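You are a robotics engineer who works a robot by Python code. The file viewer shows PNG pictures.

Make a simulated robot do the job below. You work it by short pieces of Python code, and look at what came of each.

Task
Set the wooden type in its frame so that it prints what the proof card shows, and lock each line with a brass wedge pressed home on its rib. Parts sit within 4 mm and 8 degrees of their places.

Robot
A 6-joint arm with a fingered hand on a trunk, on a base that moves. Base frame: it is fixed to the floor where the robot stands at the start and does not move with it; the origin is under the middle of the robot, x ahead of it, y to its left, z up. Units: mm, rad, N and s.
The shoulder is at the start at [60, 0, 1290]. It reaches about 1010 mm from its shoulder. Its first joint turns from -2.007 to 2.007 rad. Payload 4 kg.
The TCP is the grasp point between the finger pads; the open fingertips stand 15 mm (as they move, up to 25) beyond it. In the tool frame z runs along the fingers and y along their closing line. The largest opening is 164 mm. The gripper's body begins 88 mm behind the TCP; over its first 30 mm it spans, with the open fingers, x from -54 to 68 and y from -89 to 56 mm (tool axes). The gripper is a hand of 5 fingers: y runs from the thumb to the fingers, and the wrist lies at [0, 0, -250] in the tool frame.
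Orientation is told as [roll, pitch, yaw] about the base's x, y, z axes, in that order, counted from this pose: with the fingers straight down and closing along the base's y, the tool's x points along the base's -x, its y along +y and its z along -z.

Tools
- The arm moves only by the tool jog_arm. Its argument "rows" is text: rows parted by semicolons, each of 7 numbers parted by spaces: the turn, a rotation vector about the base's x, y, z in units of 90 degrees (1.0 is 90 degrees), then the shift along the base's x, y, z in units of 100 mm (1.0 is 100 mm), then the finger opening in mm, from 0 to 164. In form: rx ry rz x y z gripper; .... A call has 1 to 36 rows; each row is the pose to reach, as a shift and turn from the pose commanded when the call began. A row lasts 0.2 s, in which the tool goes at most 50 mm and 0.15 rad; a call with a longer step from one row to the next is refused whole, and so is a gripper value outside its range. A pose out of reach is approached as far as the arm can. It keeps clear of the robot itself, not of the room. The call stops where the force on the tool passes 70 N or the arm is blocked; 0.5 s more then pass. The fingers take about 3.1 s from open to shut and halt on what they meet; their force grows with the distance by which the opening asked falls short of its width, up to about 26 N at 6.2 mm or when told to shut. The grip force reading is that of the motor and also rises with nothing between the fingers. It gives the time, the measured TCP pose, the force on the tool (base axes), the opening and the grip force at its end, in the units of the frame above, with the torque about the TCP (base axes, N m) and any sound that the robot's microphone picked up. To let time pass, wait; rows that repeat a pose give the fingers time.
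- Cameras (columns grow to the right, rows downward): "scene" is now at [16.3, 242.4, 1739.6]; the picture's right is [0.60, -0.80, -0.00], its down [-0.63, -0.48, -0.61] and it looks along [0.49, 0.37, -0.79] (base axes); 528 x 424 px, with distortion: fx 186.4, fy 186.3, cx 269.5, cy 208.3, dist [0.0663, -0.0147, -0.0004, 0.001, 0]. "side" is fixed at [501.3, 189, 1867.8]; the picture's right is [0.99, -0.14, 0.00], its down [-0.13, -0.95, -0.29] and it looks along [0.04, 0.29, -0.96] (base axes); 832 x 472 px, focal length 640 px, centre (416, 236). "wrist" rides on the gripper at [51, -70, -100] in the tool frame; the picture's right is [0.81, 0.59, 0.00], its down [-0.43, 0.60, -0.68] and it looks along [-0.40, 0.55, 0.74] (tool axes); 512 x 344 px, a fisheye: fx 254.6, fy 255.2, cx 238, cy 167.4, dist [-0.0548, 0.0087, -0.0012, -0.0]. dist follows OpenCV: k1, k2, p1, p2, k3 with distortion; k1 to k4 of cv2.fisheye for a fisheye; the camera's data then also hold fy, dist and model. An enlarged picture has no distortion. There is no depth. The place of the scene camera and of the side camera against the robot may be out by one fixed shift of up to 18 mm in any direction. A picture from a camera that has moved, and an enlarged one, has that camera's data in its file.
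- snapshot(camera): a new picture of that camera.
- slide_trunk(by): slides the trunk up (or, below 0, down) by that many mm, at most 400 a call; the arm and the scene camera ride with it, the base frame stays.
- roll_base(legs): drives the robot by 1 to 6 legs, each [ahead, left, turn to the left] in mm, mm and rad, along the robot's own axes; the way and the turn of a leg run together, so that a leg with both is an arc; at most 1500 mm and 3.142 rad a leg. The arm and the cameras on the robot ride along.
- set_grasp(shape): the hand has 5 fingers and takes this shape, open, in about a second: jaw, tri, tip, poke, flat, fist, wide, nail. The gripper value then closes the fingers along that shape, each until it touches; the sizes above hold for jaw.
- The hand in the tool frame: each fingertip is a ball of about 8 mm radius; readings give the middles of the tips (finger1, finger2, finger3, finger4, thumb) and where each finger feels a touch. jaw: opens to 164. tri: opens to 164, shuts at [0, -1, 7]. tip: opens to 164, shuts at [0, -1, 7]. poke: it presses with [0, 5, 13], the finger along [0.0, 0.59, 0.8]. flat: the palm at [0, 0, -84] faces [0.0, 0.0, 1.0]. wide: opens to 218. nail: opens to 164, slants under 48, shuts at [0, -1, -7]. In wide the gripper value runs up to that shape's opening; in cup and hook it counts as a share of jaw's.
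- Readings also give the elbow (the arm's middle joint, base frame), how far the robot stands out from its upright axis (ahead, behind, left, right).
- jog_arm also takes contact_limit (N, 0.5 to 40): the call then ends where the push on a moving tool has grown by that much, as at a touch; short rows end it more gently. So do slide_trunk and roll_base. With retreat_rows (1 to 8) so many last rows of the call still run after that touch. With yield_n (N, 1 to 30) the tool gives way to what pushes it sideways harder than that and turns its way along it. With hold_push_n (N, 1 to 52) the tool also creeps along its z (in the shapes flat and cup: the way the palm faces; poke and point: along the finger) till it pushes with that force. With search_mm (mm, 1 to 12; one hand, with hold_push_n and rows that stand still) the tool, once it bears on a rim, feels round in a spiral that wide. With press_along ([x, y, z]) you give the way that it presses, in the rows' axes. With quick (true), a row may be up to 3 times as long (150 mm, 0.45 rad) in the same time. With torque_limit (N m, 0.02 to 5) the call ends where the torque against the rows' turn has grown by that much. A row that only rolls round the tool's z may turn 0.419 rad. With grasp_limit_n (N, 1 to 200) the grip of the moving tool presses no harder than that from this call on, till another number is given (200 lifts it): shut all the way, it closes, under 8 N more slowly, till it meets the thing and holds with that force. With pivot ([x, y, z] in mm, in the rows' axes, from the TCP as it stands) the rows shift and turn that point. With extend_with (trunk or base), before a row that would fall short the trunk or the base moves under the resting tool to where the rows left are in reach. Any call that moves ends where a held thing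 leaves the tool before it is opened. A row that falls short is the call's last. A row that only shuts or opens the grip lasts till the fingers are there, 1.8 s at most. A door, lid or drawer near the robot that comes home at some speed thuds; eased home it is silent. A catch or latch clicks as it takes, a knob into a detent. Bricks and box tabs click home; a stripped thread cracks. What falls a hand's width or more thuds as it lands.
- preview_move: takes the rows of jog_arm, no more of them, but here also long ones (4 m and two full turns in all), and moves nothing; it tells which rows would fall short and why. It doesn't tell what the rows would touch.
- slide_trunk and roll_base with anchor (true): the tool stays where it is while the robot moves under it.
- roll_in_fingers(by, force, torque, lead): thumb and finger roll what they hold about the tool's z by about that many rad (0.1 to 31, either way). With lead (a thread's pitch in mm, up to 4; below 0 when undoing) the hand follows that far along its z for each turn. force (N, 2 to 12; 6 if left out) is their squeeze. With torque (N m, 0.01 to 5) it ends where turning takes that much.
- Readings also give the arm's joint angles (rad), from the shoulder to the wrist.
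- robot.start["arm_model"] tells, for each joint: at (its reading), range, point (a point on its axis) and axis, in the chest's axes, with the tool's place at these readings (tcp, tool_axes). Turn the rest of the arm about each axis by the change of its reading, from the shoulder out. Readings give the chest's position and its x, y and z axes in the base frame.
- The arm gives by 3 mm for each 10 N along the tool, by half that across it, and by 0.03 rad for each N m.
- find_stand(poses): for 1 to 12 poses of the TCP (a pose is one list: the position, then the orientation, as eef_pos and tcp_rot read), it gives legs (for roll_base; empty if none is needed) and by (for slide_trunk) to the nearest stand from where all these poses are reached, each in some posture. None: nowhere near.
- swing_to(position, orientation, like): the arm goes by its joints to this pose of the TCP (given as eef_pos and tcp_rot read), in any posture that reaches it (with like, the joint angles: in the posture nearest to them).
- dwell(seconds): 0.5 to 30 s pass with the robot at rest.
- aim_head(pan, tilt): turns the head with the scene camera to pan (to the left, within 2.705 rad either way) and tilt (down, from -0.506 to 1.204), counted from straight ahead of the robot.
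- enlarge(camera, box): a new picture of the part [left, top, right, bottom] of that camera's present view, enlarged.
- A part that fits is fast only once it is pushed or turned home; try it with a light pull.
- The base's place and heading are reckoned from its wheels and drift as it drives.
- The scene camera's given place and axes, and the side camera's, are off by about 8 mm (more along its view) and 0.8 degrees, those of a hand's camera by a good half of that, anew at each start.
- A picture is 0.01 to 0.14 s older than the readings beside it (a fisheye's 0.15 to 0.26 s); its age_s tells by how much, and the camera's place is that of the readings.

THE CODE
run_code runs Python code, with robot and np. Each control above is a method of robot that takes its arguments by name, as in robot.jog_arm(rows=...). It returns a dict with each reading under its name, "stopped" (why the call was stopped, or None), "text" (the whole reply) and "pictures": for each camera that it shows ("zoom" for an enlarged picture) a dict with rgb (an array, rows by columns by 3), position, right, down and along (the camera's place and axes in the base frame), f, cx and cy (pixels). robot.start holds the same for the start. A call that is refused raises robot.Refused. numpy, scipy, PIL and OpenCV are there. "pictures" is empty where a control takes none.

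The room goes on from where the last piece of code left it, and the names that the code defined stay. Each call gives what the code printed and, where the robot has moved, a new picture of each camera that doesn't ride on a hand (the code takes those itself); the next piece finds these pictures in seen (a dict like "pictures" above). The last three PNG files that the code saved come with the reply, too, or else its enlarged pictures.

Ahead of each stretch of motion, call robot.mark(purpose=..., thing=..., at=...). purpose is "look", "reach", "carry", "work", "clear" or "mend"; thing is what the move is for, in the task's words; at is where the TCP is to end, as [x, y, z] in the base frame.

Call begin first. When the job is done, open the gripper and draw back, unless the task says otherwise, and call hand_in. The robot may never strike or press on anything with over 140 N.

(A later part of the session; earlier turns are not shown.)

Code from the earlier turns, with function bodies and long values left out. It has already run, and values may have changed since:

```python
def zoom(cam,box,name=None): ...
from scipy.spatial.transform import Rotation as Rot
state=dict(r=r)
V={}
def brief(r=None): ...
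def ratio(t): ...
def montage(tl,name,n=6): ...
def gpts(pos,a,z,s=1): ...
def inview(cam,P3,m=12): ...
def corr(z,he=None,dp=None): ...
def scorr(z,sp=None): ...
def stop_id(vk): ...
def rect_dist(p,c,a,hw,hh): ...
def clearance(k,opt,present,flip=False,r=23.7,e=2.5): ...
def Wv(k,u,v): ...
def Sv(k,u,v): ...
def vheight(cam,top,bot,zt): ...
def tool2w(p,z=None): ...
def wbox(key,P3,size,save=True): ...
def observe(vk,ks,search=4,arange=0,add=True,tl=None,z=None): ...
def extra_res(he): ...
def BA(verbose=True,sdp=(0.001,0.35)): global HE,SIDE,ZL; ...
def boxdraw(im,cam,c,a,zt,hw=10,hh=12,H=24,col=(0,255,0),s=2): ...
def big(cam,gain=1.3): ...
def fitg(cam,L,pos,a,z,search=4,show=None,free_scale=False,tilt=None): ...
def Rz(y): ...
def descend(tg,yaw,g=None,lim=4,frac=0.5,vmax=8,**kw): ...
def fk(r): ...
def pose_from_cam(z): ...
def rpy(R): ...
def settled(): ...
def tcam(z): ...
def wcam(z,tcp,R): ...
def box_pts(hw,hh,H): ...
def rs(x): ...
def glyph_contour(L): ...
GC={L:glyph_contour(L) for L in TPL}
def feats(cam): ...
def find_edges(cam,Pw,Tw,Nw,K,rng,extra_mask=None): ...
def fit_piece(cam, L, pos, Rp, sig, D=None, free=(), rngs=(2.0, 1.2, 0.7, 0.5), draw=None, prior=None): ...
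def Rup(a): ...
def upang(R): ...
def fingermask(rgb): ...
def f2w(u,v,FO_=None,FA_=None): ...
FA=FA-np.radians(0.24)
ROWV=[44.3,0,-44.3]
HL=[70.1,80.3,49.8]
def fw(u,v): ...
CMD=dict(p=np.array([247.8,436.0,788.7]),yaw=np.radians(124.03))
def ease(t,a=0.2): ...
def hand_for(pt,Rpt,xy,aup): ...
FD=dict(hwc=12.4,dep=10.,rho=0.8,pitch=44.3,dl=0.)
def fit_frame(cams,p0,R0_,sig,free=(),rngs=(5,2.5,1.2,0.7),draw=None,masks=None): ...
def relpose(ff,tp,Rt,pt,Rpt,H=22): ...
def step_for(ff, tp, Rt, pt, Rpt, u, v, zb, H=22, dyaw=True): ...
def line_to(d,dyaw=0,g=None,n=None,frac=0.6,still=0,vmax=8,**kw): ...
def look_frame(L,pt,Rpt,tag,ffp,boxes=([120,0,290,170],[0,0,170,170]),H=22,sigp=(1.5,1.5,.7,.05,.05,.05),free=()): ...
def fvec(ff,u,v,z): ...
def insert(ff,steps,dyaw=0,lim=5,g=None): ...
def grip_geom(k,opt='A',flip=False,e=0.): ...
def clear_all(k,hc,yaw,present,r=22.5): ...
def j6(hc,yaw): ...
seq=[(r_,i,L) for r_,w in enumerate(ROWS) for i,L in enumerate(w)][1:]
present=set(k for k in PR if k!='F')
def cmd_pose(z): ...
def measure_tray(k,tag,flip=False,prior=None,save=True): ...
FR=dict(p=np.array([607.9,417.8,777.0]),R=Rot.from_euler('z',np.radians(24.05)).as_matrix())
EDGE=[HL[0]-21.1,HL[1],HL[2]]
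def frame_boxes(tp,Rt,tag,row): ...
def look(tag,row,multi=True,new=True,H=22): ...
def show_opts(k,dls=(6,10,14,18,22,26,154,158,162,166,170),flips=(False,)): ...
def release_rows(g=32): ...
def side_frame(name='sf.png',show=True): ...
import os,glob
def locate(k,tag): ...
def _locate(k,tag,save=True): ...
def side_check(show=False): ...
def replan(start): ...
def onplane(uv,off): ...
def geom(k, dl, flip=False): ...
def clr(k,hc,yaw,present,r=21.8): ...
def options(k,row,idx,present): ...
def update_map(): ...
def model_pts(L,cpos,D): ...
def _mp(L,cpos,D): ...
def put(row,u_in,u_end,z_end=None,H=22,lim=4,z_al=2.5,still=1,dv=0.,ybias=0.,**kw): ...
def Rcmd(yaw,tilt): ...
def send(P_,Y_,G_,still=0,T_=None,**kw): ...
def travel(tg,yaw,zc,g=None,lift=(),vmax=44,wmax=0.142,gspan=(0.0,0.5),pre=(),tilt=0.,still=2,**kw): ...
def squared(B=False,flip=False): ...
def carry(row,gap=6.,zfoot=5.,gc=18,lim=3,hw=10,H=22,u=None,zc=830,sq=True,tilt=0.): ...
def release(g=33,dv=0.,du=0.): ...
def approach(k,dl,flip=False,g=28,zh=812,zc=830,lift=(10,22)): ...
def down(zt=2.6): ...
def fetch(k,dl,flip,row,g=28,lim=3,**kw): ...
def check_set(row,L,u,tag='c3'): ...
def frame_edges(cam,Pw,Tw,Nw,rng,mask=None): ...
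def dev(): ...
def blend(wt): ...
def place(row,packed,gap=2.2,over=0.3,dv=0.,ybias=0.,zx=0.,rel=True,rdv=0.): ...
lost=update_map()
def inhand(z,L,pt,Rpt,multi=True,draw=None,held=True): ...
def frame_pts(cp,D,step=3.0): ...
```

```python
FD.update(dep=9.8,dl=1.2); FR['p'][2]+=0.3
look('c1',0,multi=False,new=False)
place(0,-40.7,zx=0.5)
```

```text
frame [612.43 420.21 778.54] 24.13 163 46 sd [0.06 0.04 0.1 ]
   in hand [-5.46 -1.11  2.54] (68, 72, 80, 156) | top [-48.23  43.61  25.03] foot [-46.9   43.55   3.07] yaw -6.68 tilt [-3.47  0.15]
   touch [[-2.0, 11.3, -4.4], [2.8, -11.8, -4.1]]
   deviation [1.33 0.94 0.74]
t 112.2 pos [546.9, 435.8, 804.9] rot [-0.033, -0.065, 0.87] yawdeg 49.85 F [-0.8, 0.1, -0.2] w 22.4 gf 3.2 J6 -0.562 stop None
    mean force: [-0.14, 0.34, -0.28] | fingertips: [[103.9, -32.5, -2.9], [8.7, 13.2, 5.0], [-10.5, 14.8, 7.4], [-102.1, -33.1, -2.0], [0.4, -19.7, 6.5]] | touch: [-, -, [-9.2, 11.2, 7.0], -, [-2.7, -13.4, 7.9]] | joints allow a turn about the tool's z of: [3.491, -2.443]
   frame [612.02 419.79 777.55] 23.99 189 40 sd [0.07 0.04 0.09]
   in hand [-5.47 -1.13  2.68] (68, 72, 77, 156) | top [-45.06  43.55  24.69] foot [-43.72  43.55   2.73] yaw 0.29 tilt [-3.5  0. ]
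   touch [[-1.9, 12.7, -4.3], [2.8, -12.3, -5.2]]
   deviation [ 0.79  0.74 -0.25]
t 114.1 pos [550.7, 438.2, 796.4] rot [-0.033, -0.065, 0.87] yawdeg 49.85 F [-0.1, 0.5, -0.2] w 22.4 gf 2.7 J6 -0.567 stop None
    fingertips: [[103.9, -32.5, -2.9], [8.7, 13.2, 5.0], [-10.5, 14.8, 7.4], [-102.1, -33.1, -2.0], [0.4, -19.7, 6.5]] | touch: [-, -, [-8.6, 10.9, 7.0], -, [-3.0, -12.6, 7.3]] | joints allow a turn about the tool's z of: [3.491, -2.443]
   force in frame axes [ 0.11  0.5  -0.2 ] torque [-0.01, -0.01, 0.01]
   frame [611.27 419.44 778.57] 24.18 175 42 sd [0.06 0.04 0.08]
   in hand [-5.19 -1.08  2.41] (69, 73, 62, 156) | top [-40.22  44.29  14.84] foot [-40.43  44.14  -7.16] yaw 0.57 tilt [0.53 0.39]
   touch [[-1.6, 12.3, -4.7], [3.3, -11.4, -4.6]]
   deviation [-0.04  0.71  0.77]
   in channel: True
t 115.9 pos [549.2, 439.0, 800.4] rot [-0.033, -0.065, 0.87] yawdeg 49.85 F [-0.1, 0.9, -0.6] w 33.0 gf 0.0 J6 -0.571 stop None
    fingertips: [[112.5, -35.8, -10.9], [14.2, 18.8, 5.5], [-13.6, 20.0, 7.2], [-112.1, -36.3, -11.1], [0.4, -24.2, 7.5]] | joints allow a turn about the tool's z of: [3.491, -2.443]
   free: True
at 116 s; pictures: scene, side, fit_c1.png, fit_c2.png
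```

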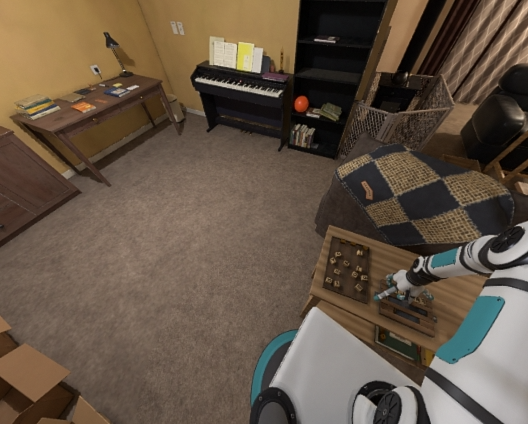

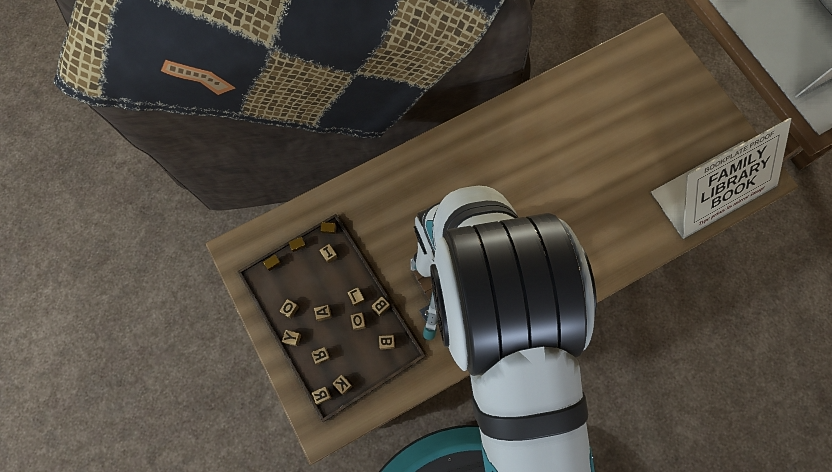

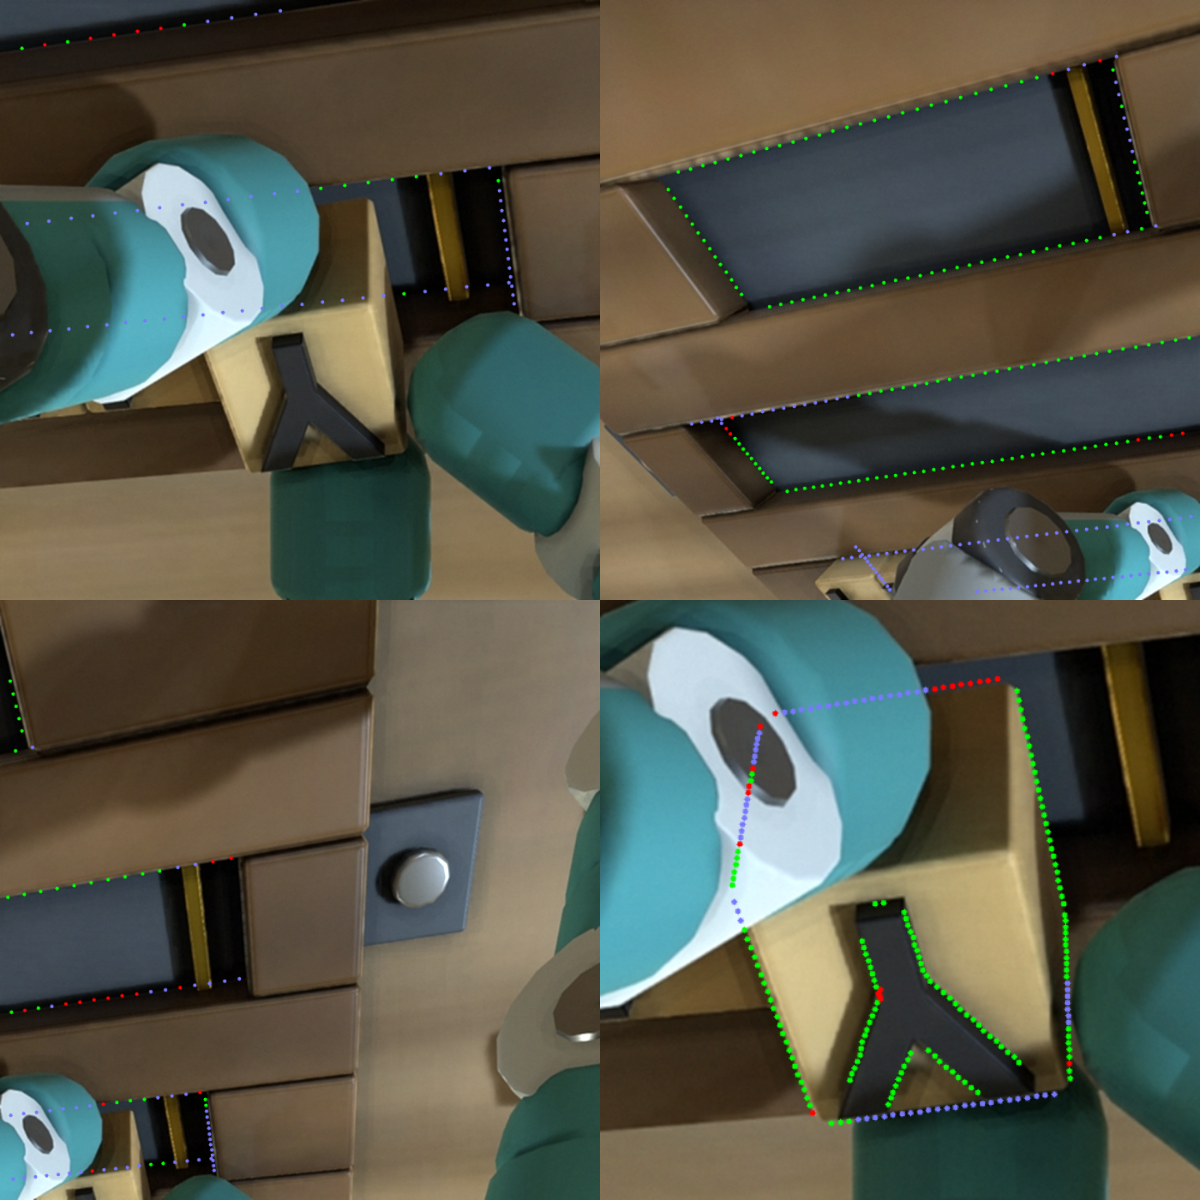

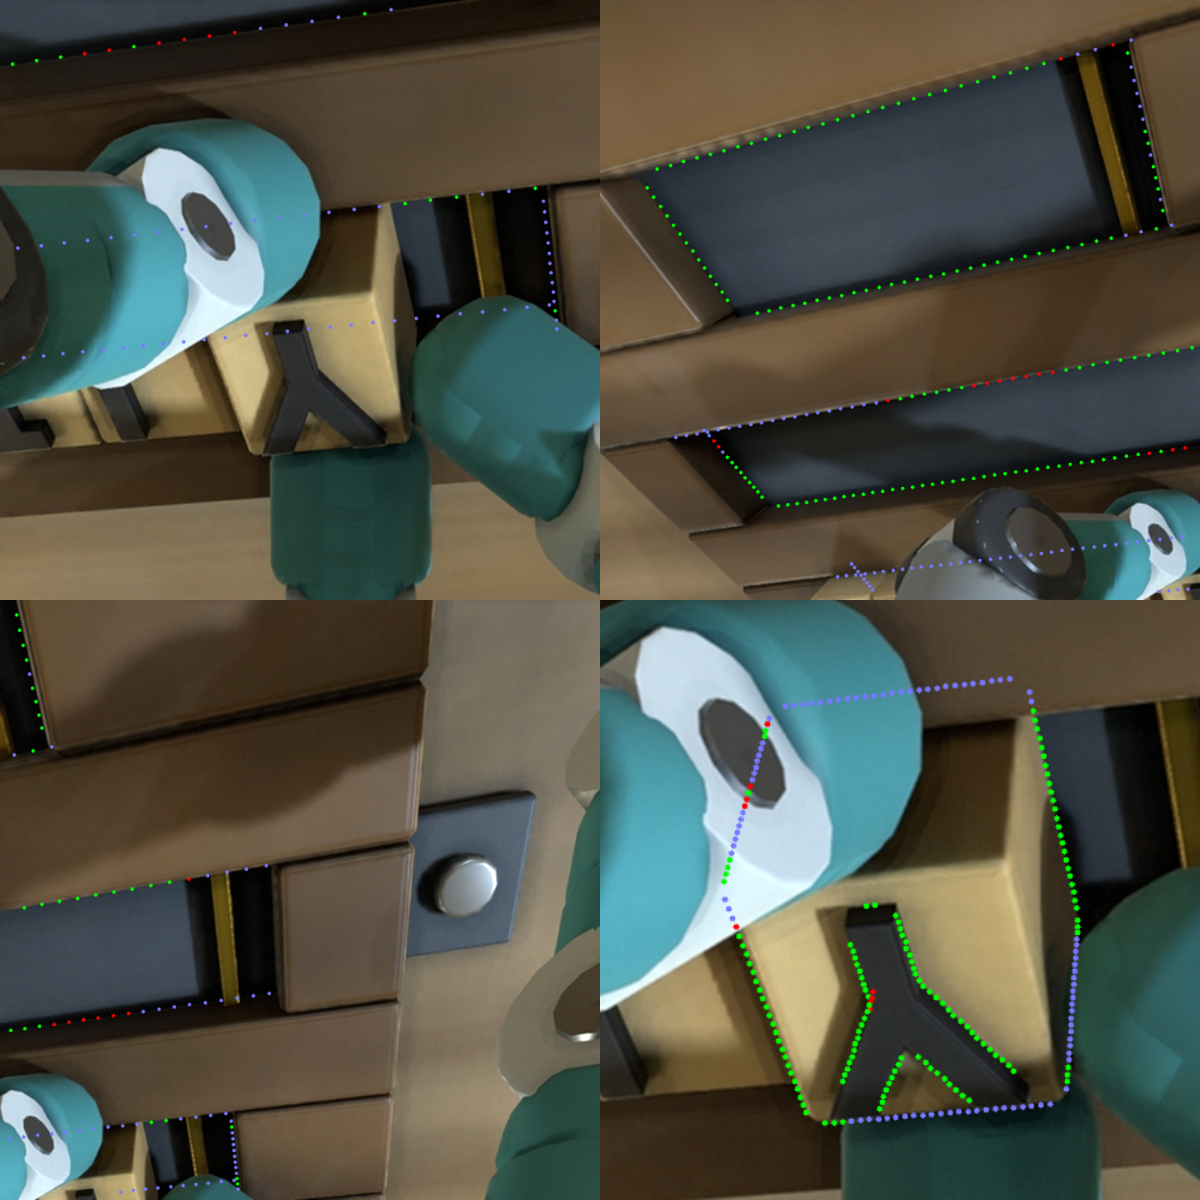

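```python
import inspect
print(update_map()); replan(6)
z=zoom('side',[160,180,440,400],'tray.png')
print(seq)
```

```text
tray check, off: {'K': ([-2.4, -1.4], np.float64(-2.0), np.float64(0.95)), 'W1': ([-0.3, 0.9], np.float64(0.1), 0.71), 'W2': ([-0.5, 0.9], np.float64(-1.3), 0.73), 'W3': ([-0.7, 0.5], np.float64(-0.6), 0.65)}
{}
(1, 1, 'I') (0.2, 'I1', 20, False, (7.6, 'W3'), (8.9, 'O1'), -26)
(1, 2, 'B') (0.3, 'B2', 20, False, (19.2, 'O2'), (15.4, 'B1'), -88)
(1, 3, 'R') (17.9, 'R2', 8, False, (-3.7, 'K'), (13.1, 'Y1'), 101)
(1, 4, 'A') (0.4, 'A2', 20, False, (15.0, 'O1'), (6.6, 'W2'), -90)
(1, 5, 'R') (1.2, 'R1', 20, False, (27.7, 'Y1'), (20.5, 'K'), 85)
(1, 6, 'Y') (0.0, 'Y1', 20, False, (24.5, 'O1'), (34.1, 'K'), -54)
(2, 0, 'B') (0.9, 'B1', 20, False, (4.3, 'O2'), (23.6, 'O1'), 49)
(2, 1, 'O') (0.9, 'O1', 20, False, (37.2, 'W1'), (15.9, 'O2'), 50)
(2, 2, 'O') (16.2, 'O2', 8, False, (-3.4, 'L2'), (53.6, 'K'), 8)
(2, 3, 'K') (0.2, 'K', 20, False, (109.0, 'L2'), (69.1, 'L2'), -24)
[(0, 1, 'A'), (0, 2, 'M'), (0, 3, 'I'), (0, 4, 'L'), (0, 5, 'Y'), (1, 0, 'L'), (1, 1, 'I'), (1, 2, 'B'), (1, 3, 'R'), (1, 4, 'A'), (1, 5, 'R'), (1, 6, 'Y'), (2, 0, 'B'), (2, 1, 'O'), (2, 2, 'O'), (2, 3, 'K')]
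at 116 s; pictures: tray.png
```

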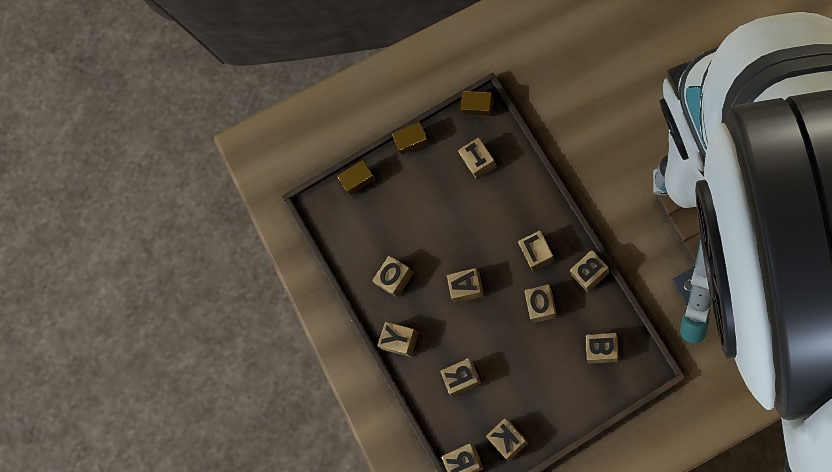

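```python
def allopt(k,pres,flips=(False,'L','R')):
    for flip in flips:
        for dl in [8,14,20,26,154,160,166,172]:
            hc,yaw=geom(k,dl,flip); j=j6(hc,yaw); c=clr(k,hc,yaw,pres,r=20.8 if flip in('L','R') else 21.8)
            jp=j6(fw(0,0),FA+np.radians((20 if dl<90 else 160)+{'L':90,'R':-90}.get(flip,0)))
            print(k,flip,dl,'J6',round(np.degrees(j)),'place',round(np.degrees(jp)),c)
allopt('L2',present)
print()
allopt('R2',present,(False,))
```

```text
L2 False 8 J6 171 place -48 [(42.1, 'B1'), (-4.8, 'O2'), (-4.2, 'B1'), (-4.2, 'O1'), (82.7, 'B1')]
L2 False 14 J6 165 place -48 [(42.1, 'O2'), (-4.6, 'O2'), (-2.2, 'B1'), (4.8, 'O1'), (87.6, 'B1')]
L2 False 20 J6 159 place -48 [(40.1, 'A2'), (-4.2, 'O2'), (0.0, 'B1'), (1.9, 'Y1'), (81.9, 'I1')]
L2 False 26 J6 153 place -48 [(37.5, 'A2'), (-3.1, 'O2'), (2.6, 'B1'), (-4.3, 'Y1'), (73.2, 'W3')]
L2 False 154 J6 25 place 172 [(-4.7, 'O2'), (24.8, 'B1'), (42.2, 'B1'), (43.0, 'B1'), (-1.1, 'O1')]
L2 False 160 J6 19 place 172 [(-4.5, 'O2'), (27.6, 'B1'), (41.6, 'A2'), (43.4, 'B1'), (7.7, 'Y1')]
L2 False 166 J6 13 place 172 [(-4.1, 'O2'), (30.4, 'B1'), (39.0, 'A2'), (45.0, 'B1'), (-1.0, 'Y1')]
L2 False 172 J6 7 place 172 [(-2.8, 'O2'), (33.2, 'B1'), (36.1, 'A2'), (47.9, 'B1'), (-2.3, 'Y1')]
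L2 L 8 J6 82 place -138 [(15.4, 'A2'), (9.4, 'B1'), (37.8, 'B1'), (7.7, 'B2'), (5.7, 'W2')]
L2 L 14 J6 76 place -138 [(15.9, 'A2'), (12.0, 'B1'), (40.2, 'B1'), (-2.5, 'B2'), (11.5, 'W2')]
L2 L 20 J6 70 place -138 [(15.0, 'O2'), (14.7, 'B1'), (42.3, 'B1'), (-8.5, 'B2'), (19.2, 'W1')]
L2 L 26 J6 64 place -138 [(12.3, 'O2'), (17.3, 'B1'), (44.1, 'B1'), (-13.7, 'B2'), (19.5, 'W1')]
L2 L 154 J6 -64 place 82 [(10.7, 'B1'), (34.7, 'A2'), (15.4, 'A2'), (62.4, 'W3'), (4.2, 'B2')]
L2 L 160 J6 -70 place 82 [(13.0, 'B1'), (31.5, 'A2'), (16.1, 'A2'), (50.8, 'W3'), (-5.6, 'B2')]
L2 L 166 J6 -76 place 82 [(15.3, 'B1'), (28.1, 'A2'), (13.8, 'O2'), (39.3, 'W3'), (-9.9, 'B2')]
L2 L 172 J6 -82 place 82 [(17.6, 'B1'), (24.6, 'A2'), (10.9, 'O2'), (27.1, 'W3'), (-13.7, 'B2')]
L2 R 8 J6 -98 place 42 [(13.6, 'B1'), (15.7, 'A2'), (-6.6, 'O2'), (5.8, 'W3'), (13.2, 'B2')]
L2 R 14 J6 -104 place 42 [(15.9, 'B1'), (15.4, 'A2'), (-8.2, 'O2'), (0.1, 'I1'), (21.1, 'B2')]
L2 R 20 J6 -110 place 42 [(18.0, 'B1'), (15.6, 'A2'), (-9.4, 'O2'), (-10.5, 'I1'), (30.0, 'B2')]
L2 R 26 J6 -116 place 42 [(20.0, 'B1'), (14.8, 'O2'), (-10.0, 'O2'), (-12.5, 'I1'), (39.5, 'B2')]
L2 R 154 J6 116 place -98 [(15.6, 'A2'), (-3.2, 'B1'), (13.9, 'B1'), (5.1, 'R1'), (5.4, 'W3')]
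L2 R 160 J6 110 place -98 [(15.4, 'A2'), (-6.5, 'B1'), (16.5, 'B1'), (5.6, 'K'), (-3.4, 'I1')]
L2 R 166 J6 104 place -98 [(15.8, 'A2'), (-7.6, 'B1'), (18.9, 'B1'), (9.9, 'K'), (-12.5, 'I1')]
L2 R 172 J6 98 place -98 [(14.6, 'O2'), (-6.2, 'B1'), (21.2, 'B1'), (19.0, 'K'), (-11.5, 'I1')]

R2 False 8 J6 101 place -48 [(37.1, 'K'), (-3.7, 'K'), (4.4, 'K'), (92.8, 'K'), (13.1, 'Y1')]
R2 False 14 J6 95 place -48 [(37.7, 'K'), (-5.3, 'K'), (7.3, 'K'), (88.9, 'K'), (24.7, 'Y1')]
R2 False 20 J6 89 place -48 [(38.1, 'K'), (-6.5, 'K'), (10.1, 'K'), (85.1, 'K'), (36.2, 'Y1')]
R2 False 26 J6 84 place -48 [(38.5, 'K'), (-7.5, 'K'), (12.4, 'R1'), (81.4, 'K'), (47.7, 'Y1')]
R2 False 154 J6 -45 place 172 [(-4.4, 'K'), (22.8, 'R1'), (37.3, 'K'), (3.8, 'O2'), (91.1, 'K')]
R2 False 160 J6 -51 place 172 [(-5.8, 'K'), (26.1, 'R1'), (37.8, 'K'), (11.7, 'A2'), (87.5, 'K')]
R2 False 166 J6 -56 place 172 [(-6.8, 'K'), (29.7, 'R1'), (38.3, 'K'), (3.9, 'A2'), (84.1, 'K')]
R2 False 172 J6 -62 place 172 [(-7.6, 'K'), (33.1, 'R1'), (38.7, 'K'), (0.6, 'A2'), (80.8, 'K')]
at 116 s; pictures: none, as the robot has not moved
```

```python
hc,yaw=geom('L2',153,'L'); print(clr('L2',hc,yaw,present))
ok=fetch('L2',153,'L',1,g=27,gap=5.,gc=14); print(ok)
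```

```text
[(9.6, 'B1'), (35.2, 'A2'), (14.4, 'A2'), (64.3, 'W3'), (5.9, 'B2')]
rows 9 turn 36 J6 -0.86
t 118.2 pos [385.8, 416.9, 813.6] rot [-0.001, 0.001, 1.492] yawdeg 85.49 F [-0.2, -0.1, -0.2] w 26.3 gf 0.2 J6 -1.11 stop None
    mean force: [0.12, -0.12, -0.18] | fingertips: [[112.1, -36.2, -11.0], [11.9, 17.4, 7.3], [-11.9, 17.5, 6.6], [-112.3, -37.6, -10.6], [-0.3, -20.5, 7.2]] | joints allow a turn about the tool's z of: [4.014, -1.92]
     L2 [-0.62 -0.75 -3.36] da 0.4 0.70
     O2 [-0.16 -1.48 -2.61] da 0.5 0.82
     B1 [ 0.23 -1.68 -1.31] da 0.1 0.81
     A2 [-1.32 -1.53 -3.06] da 0.1 0.94
     I1 [ 0.29 -2.54  0.06] da -0.0 0.70
   map [388.81 408.05 784.46] own [388.99 408.15 784.46]
   offset [ 0.25 -1.69 -1.34]
t 119.7 pos [384.3, 413.7, 787.2] rot [-0.002, -0.001, 1.49] yawdeg 85.37 F [0.2, 0.3, -0.3] w 26.3 gf 0.0 J6 -1.108 stop None
    fingertips: [[112.1, -36.2, -11.0], [11.9, 17.4, 7.3], [-11.9, 17.5, 6.6], [-112.3, -37.6, -10.6], [-0.3, -20.5, 7.2]] | joints allow a turn about the tool's z of: [4.014, -1.92]
   L2 at [389.26 409.82 783.68] d [0.36 1.72] da -0.4 (48, 63, 108, 156)
   in tool [ 4.35 -2.37  3.37]
rows 28 turn -170 J6 1.29
t 126.9 pos [669.8, 438.4, 807.3] rot [-0.002, 0.001, -1.482] yawdeg -84.91 F [0.0, 0.4, -0.3] w 17.1 gf 2.8 J6 1.288 stop None
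    mean force: [0.16, -0.2, 0.27] | fingertips: [[102.0, -33.4, -1.7], [9.7, 13.7, 6.7], [-9.0, 12.6, 6.6], [-102.6, -32.6, -2.0], [0.4, -16.4, 7.4]] | touch: [-, [8.1, 8.0, 7.8], [-2.8, 8.2, 6.5], -, [2.8, -11.8, 7.6]] | joints allow a turn about the tool's z of: [1.745, -4.189]
   frame [614.66 421.21 777.75] 24.19 128 16 sd [0.34 0.12 0.47]
   in hand [ 4.3  -1.36  2.08] (58, 63, 76, 156) | top [61.04 -2.06 26.99] foot [61.02 -2.48  4.99] yaw 5.95 tilt [0.06 1.09]
   touch [[10.1, -0.4, -5.7], [5.6, -10.4, -4.6], [-10.1, 3.2, -5.5]]
True
at 127 s; pictures: scene, side, sf.png, fit_c1.png
```

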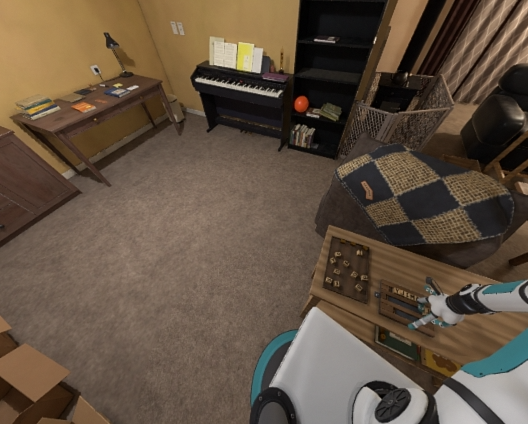

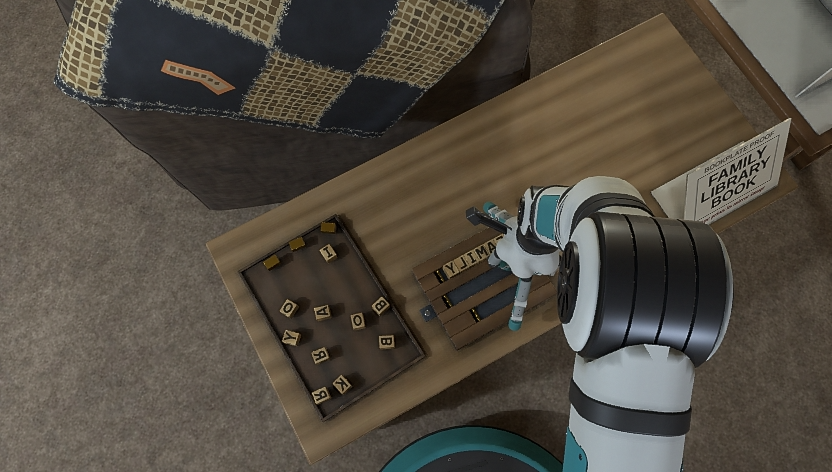

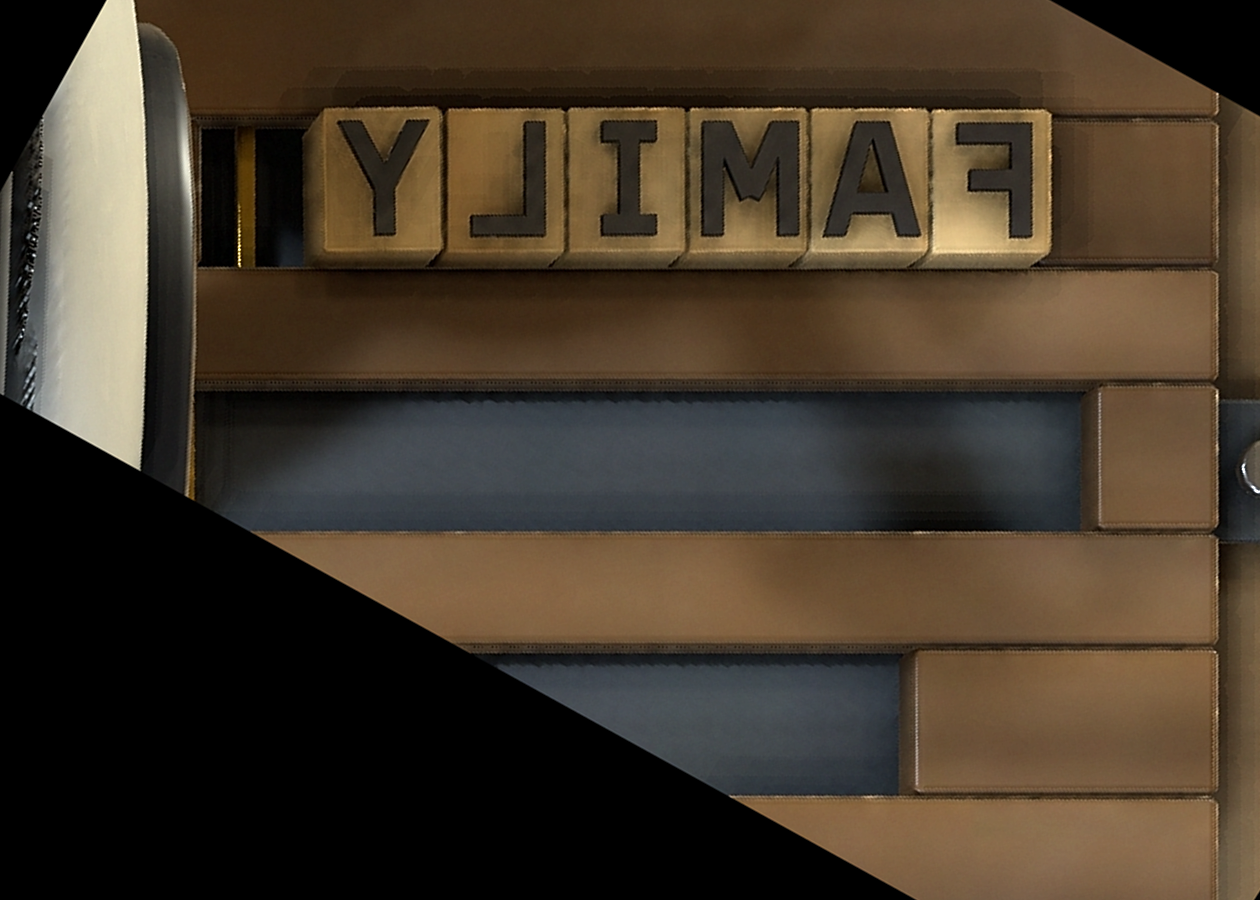

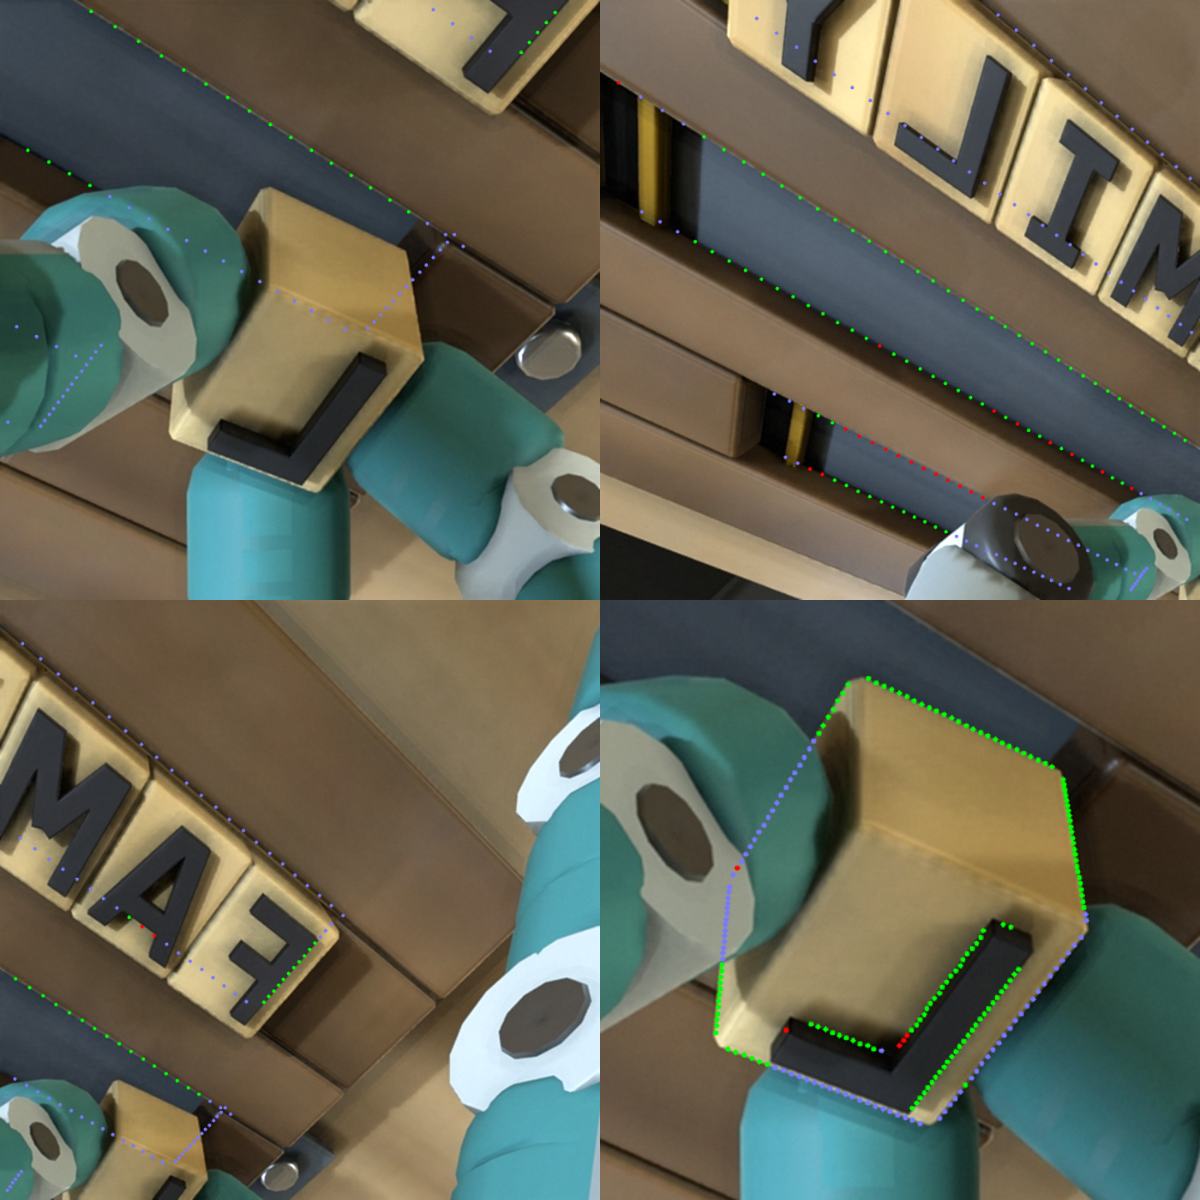

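```python
_frame_pts0=frame_pts
def frame_pts(cp,D,step=3.0):
    Pn,Tn,Nn=_frame_pts0(cp,D,step); keep=np.ones(len(Pn),bool)
    for r_ in range(3):
        if EDGE[r_]<HL[r_]-5: keep&=~((np.abs(Pn[:,1]-ROWV[r_])<16)&(Pn[:,0]>EDGE[r_]-3))
    return Pn[keep],Tn[keep],Nn[keep]
look('c1',1,new=False); print(dev())
```

```text
   frame [610.08 418.95 777.37] 24.15 124 6 sd [0.34 0.13 0.46]
   in hand [ 4.28 -1.33  2.1 ] (58, 63, 77, 156) | top [66.16 -1.9  27.37] foot [66.14 -2.26  5.37] yaw 6.06 tilt [0.04 0.94]
   touch [[10.1, -0.4, -5.7], [5.6, -10.4, -4.6], [-10.1, 3.2, -5.4]]
[-1.31  0.51 -0.7 ]
at 127 s; pictures: fit_c1.png
```

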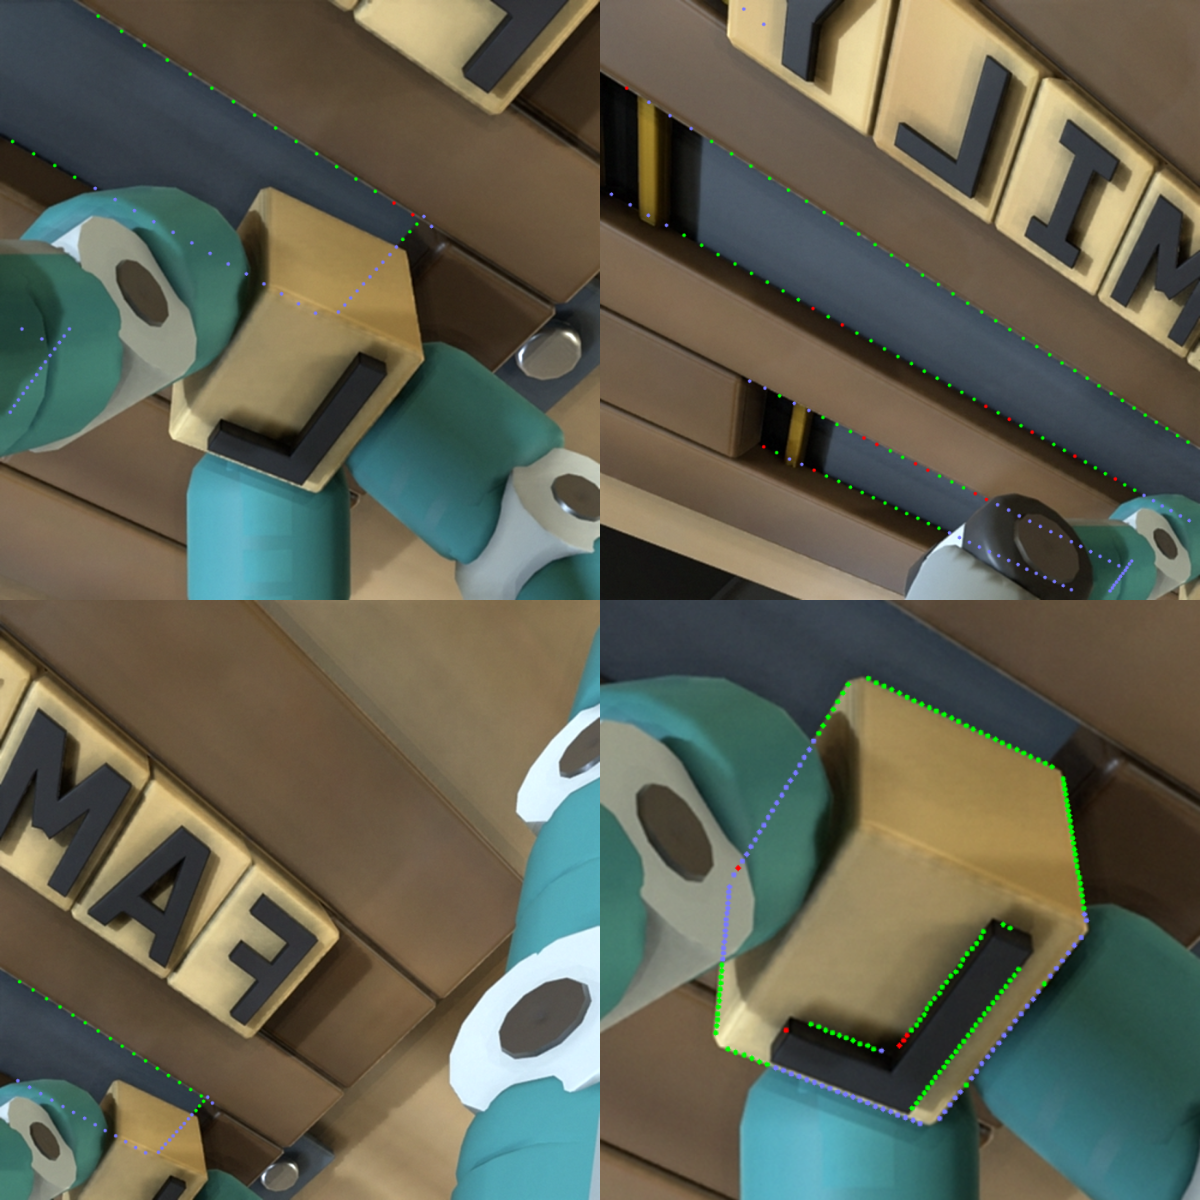

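```python
FRA=FR['p'].copy(); FR['p']=state['ff']['p'].copy()
ok=place(1,70.2); print(ok,EDGE,FR['p']); FR['p']=FRA.copy()
```

```text
deviation [0. 0. 0.]
t 127.9 pos [670.9, 442.1, 805.6] rot [-0.001, 0.001, -1.584] yawdeg -90.76 F [0.5, -0.5, -0.3] w 17.1 gf 2.9 J6 1.391 stop None
    mean force: [-0.23, -0.17, -0.14] | fingertips: [[102.0, -33.4, -1.7], [9.7, 13.7, 6.7], [-9.0, 12.6, 6.6], [-102.6, -32.6, -2.0], [0.4, -16.4, 7.4]] | touch: [-, [7.4, 7.5, 7.0], [-3.5, 9.0, 6.1], -, [3.4, -12.0, 7.1]] | joints allow a turn about the tool's z of: [1.571, -4.363]
   frame [610.12 419.26 778.78] 24.22 108 2 sd [0.38 0.21 0.48]
   in hand [ 4.18 -1.28  2.25] (63, 63, 77, 156) | top [67.66 -0.1  22.65] foot [67.61 -0.44  0.65] yaw 0.34 tilt [0.13 0.88]
   touch [[9.3, -0.8, -4.8], [6.0, -11.3, -4.0], [-10.0, 4.0, -4.8]]
   deviation [0.16 0.26 1.42]
t 129.5 pos [672.4, 442.3, 795.7] rot [-0.002, -0.002, -1.593] yawdeg -91.27 F [-0.8, -1.0, 1.2] w 17.2 gf 3.3 J6 1.398 stop None
    fingertips: [[102.0, -33.4, -1.7], [9.7, 13.7, 6.7], [-9.0, 12.6, 6.6], [-102.6, -32.6, -2.0], [0.4, -16.4, 7.4]] | touch: [-, [7.5, 7.7, 7.4], [-3.8, 9.5, 7.5], -, [3.0, -12.5, 7.2]] | joints allow a turn about the tool's z of: [1.571, -4.363]
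   force in frame axes [-1.14 -0.59  1.2 ] torque [-0.04, 0.02, 0.0]
   frame [610.54 420.45 778.85] 24.3 100 6 sd [0.24 0.26 0.49]
   in hand [ 4.01 -0.81  2.87] (62, 63, 48, 156) | top [69.97 -1.12 14.65] foot [69.84 -3.13 -7.26] yaw -1.95 tilt [0.32 5.26]
   touch [[9.2, 0.2, -4.5], [6.3, -10.8, -5.7], [-11.1, 4.2, -4.0]]
   deviation [1.03 1.18 1.48]
   in channel: False
False [np.float64(-50.52612926379536), 80.3, 49.8] [610.24 419.48 777.89]
at 130 s; pictures: scene, side, fit_c1.png, fit_c2.png
```

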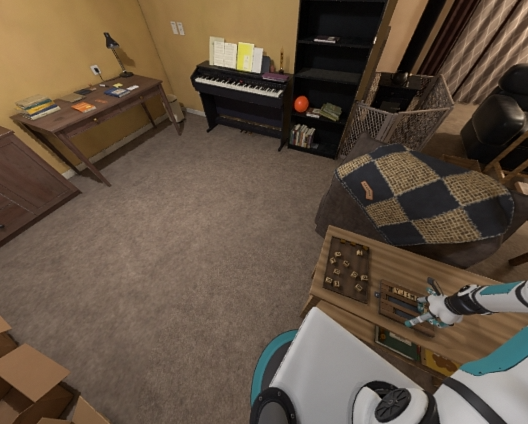

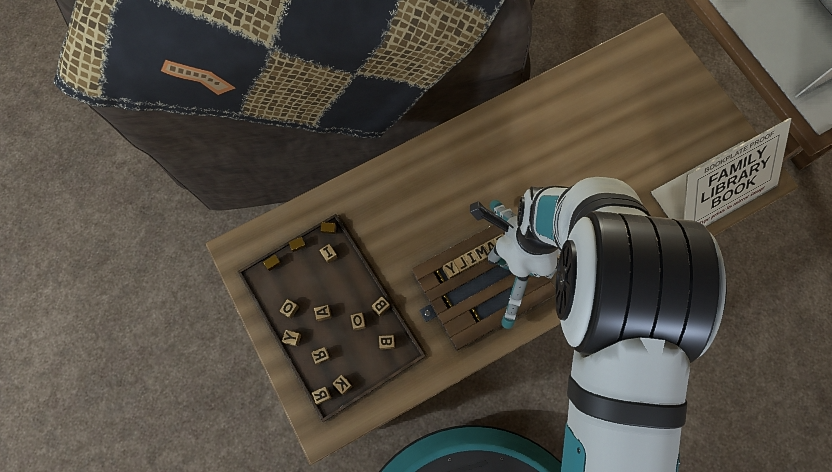

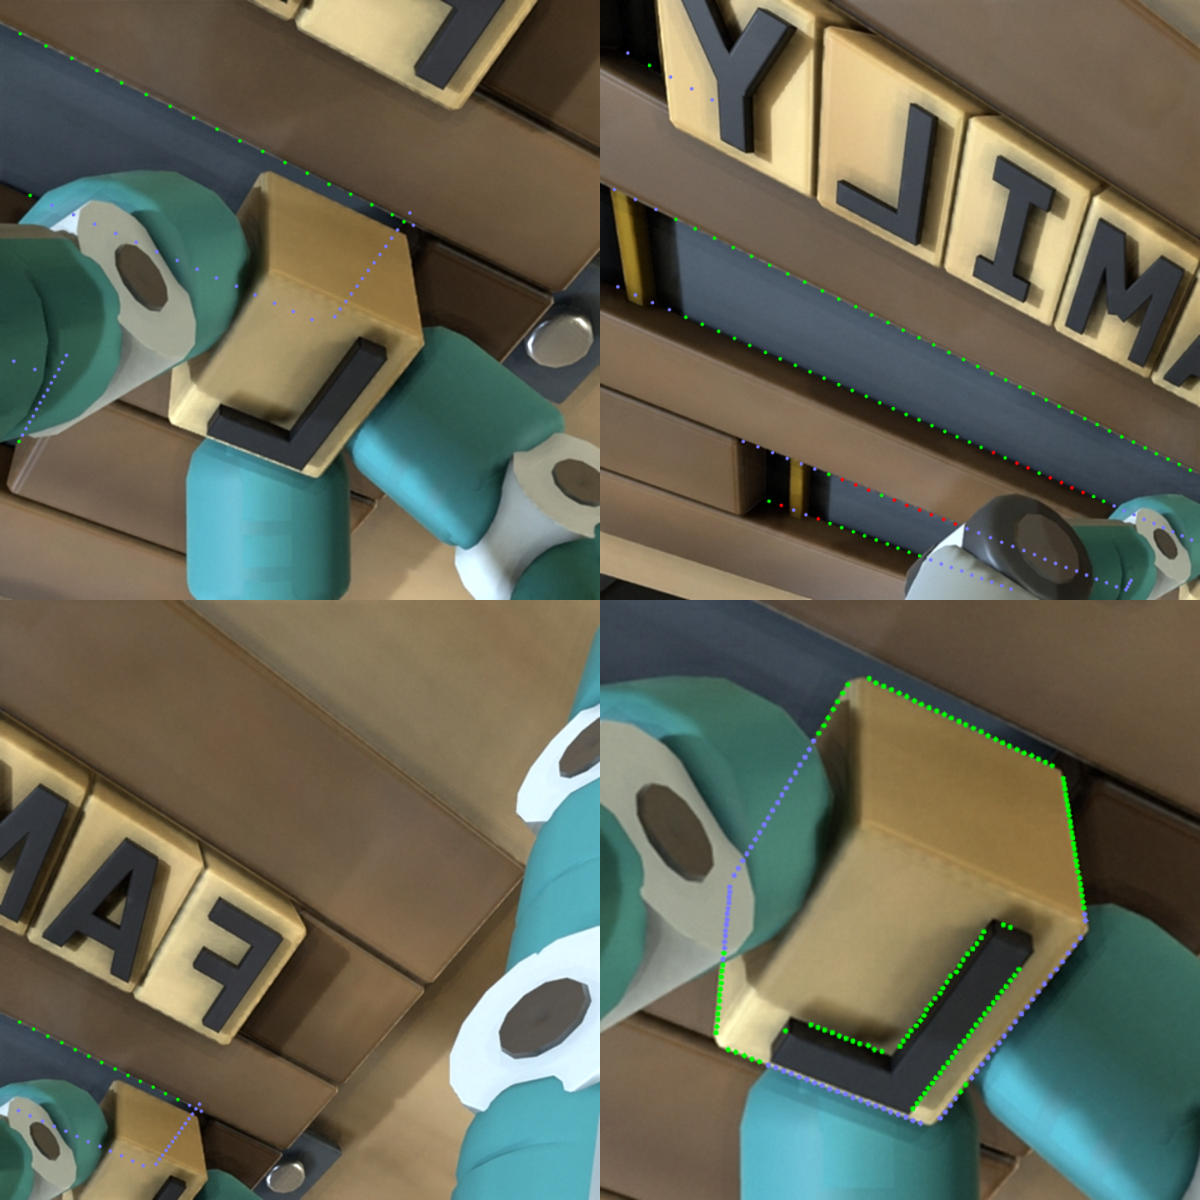

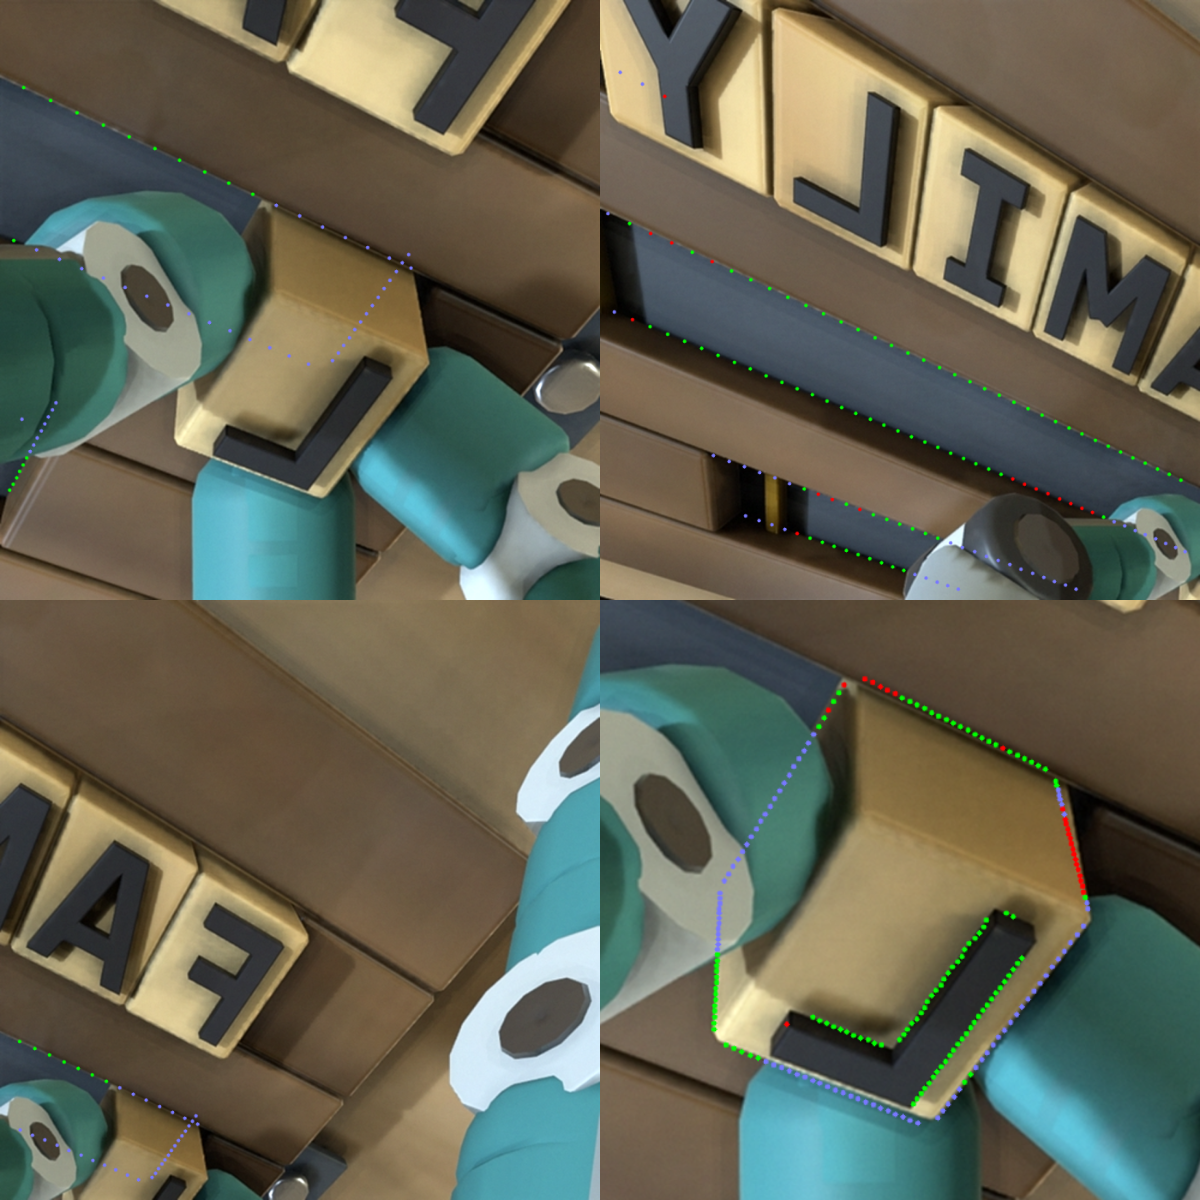

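```python
EDGE[1]=60.0
print(release(g=30))
print(update_map()); print(options('I1',1,1,present)[:3])
```

```text
t 131.3 pos [674.3, 441.5, 801.0] rot [-0.002, -0.002, -1.593] yawdeg -91.27 F [-0.1, -0.1, -0.4] w 28.9 gf 0.2 J6 1.396 stop None
    fingertips: [[112.6, -35.4, -10.6], [13.6, 18.5, 7.0], [-12.8, 17.8, 6.7], [-109.7, -36.3, -7.9], [1.1, -23.4, 7.0]] | joints allow a turn about the tool's z of: [1.571, -4.363]
   free: True
True
tray check, off: {'W1': ([-0.3, 0.9], np.float64(0.1), 0.71), 'W2': ([-0.5, 0.8], np.float64(-1.4), 0.73), 'W3': ([-0.7, 0.5], np.float64(-0.6), 0.66)}
{}
[(0.2, 'I1', 20, False, (7.6, 'W3'), (8.9, 'O1'), -26), (0.4, 'I1', 23, False, (8.5, 'W3'), (5.3, 'A2'), -29), (0.5, 'I1', 17, False, (6.9, 'W3'), (3.1, 'O1'), -23)]
at 131 s; pictures: scene, side, 337_zoom.png, 338_zoom.png, 339_zoom.png
```

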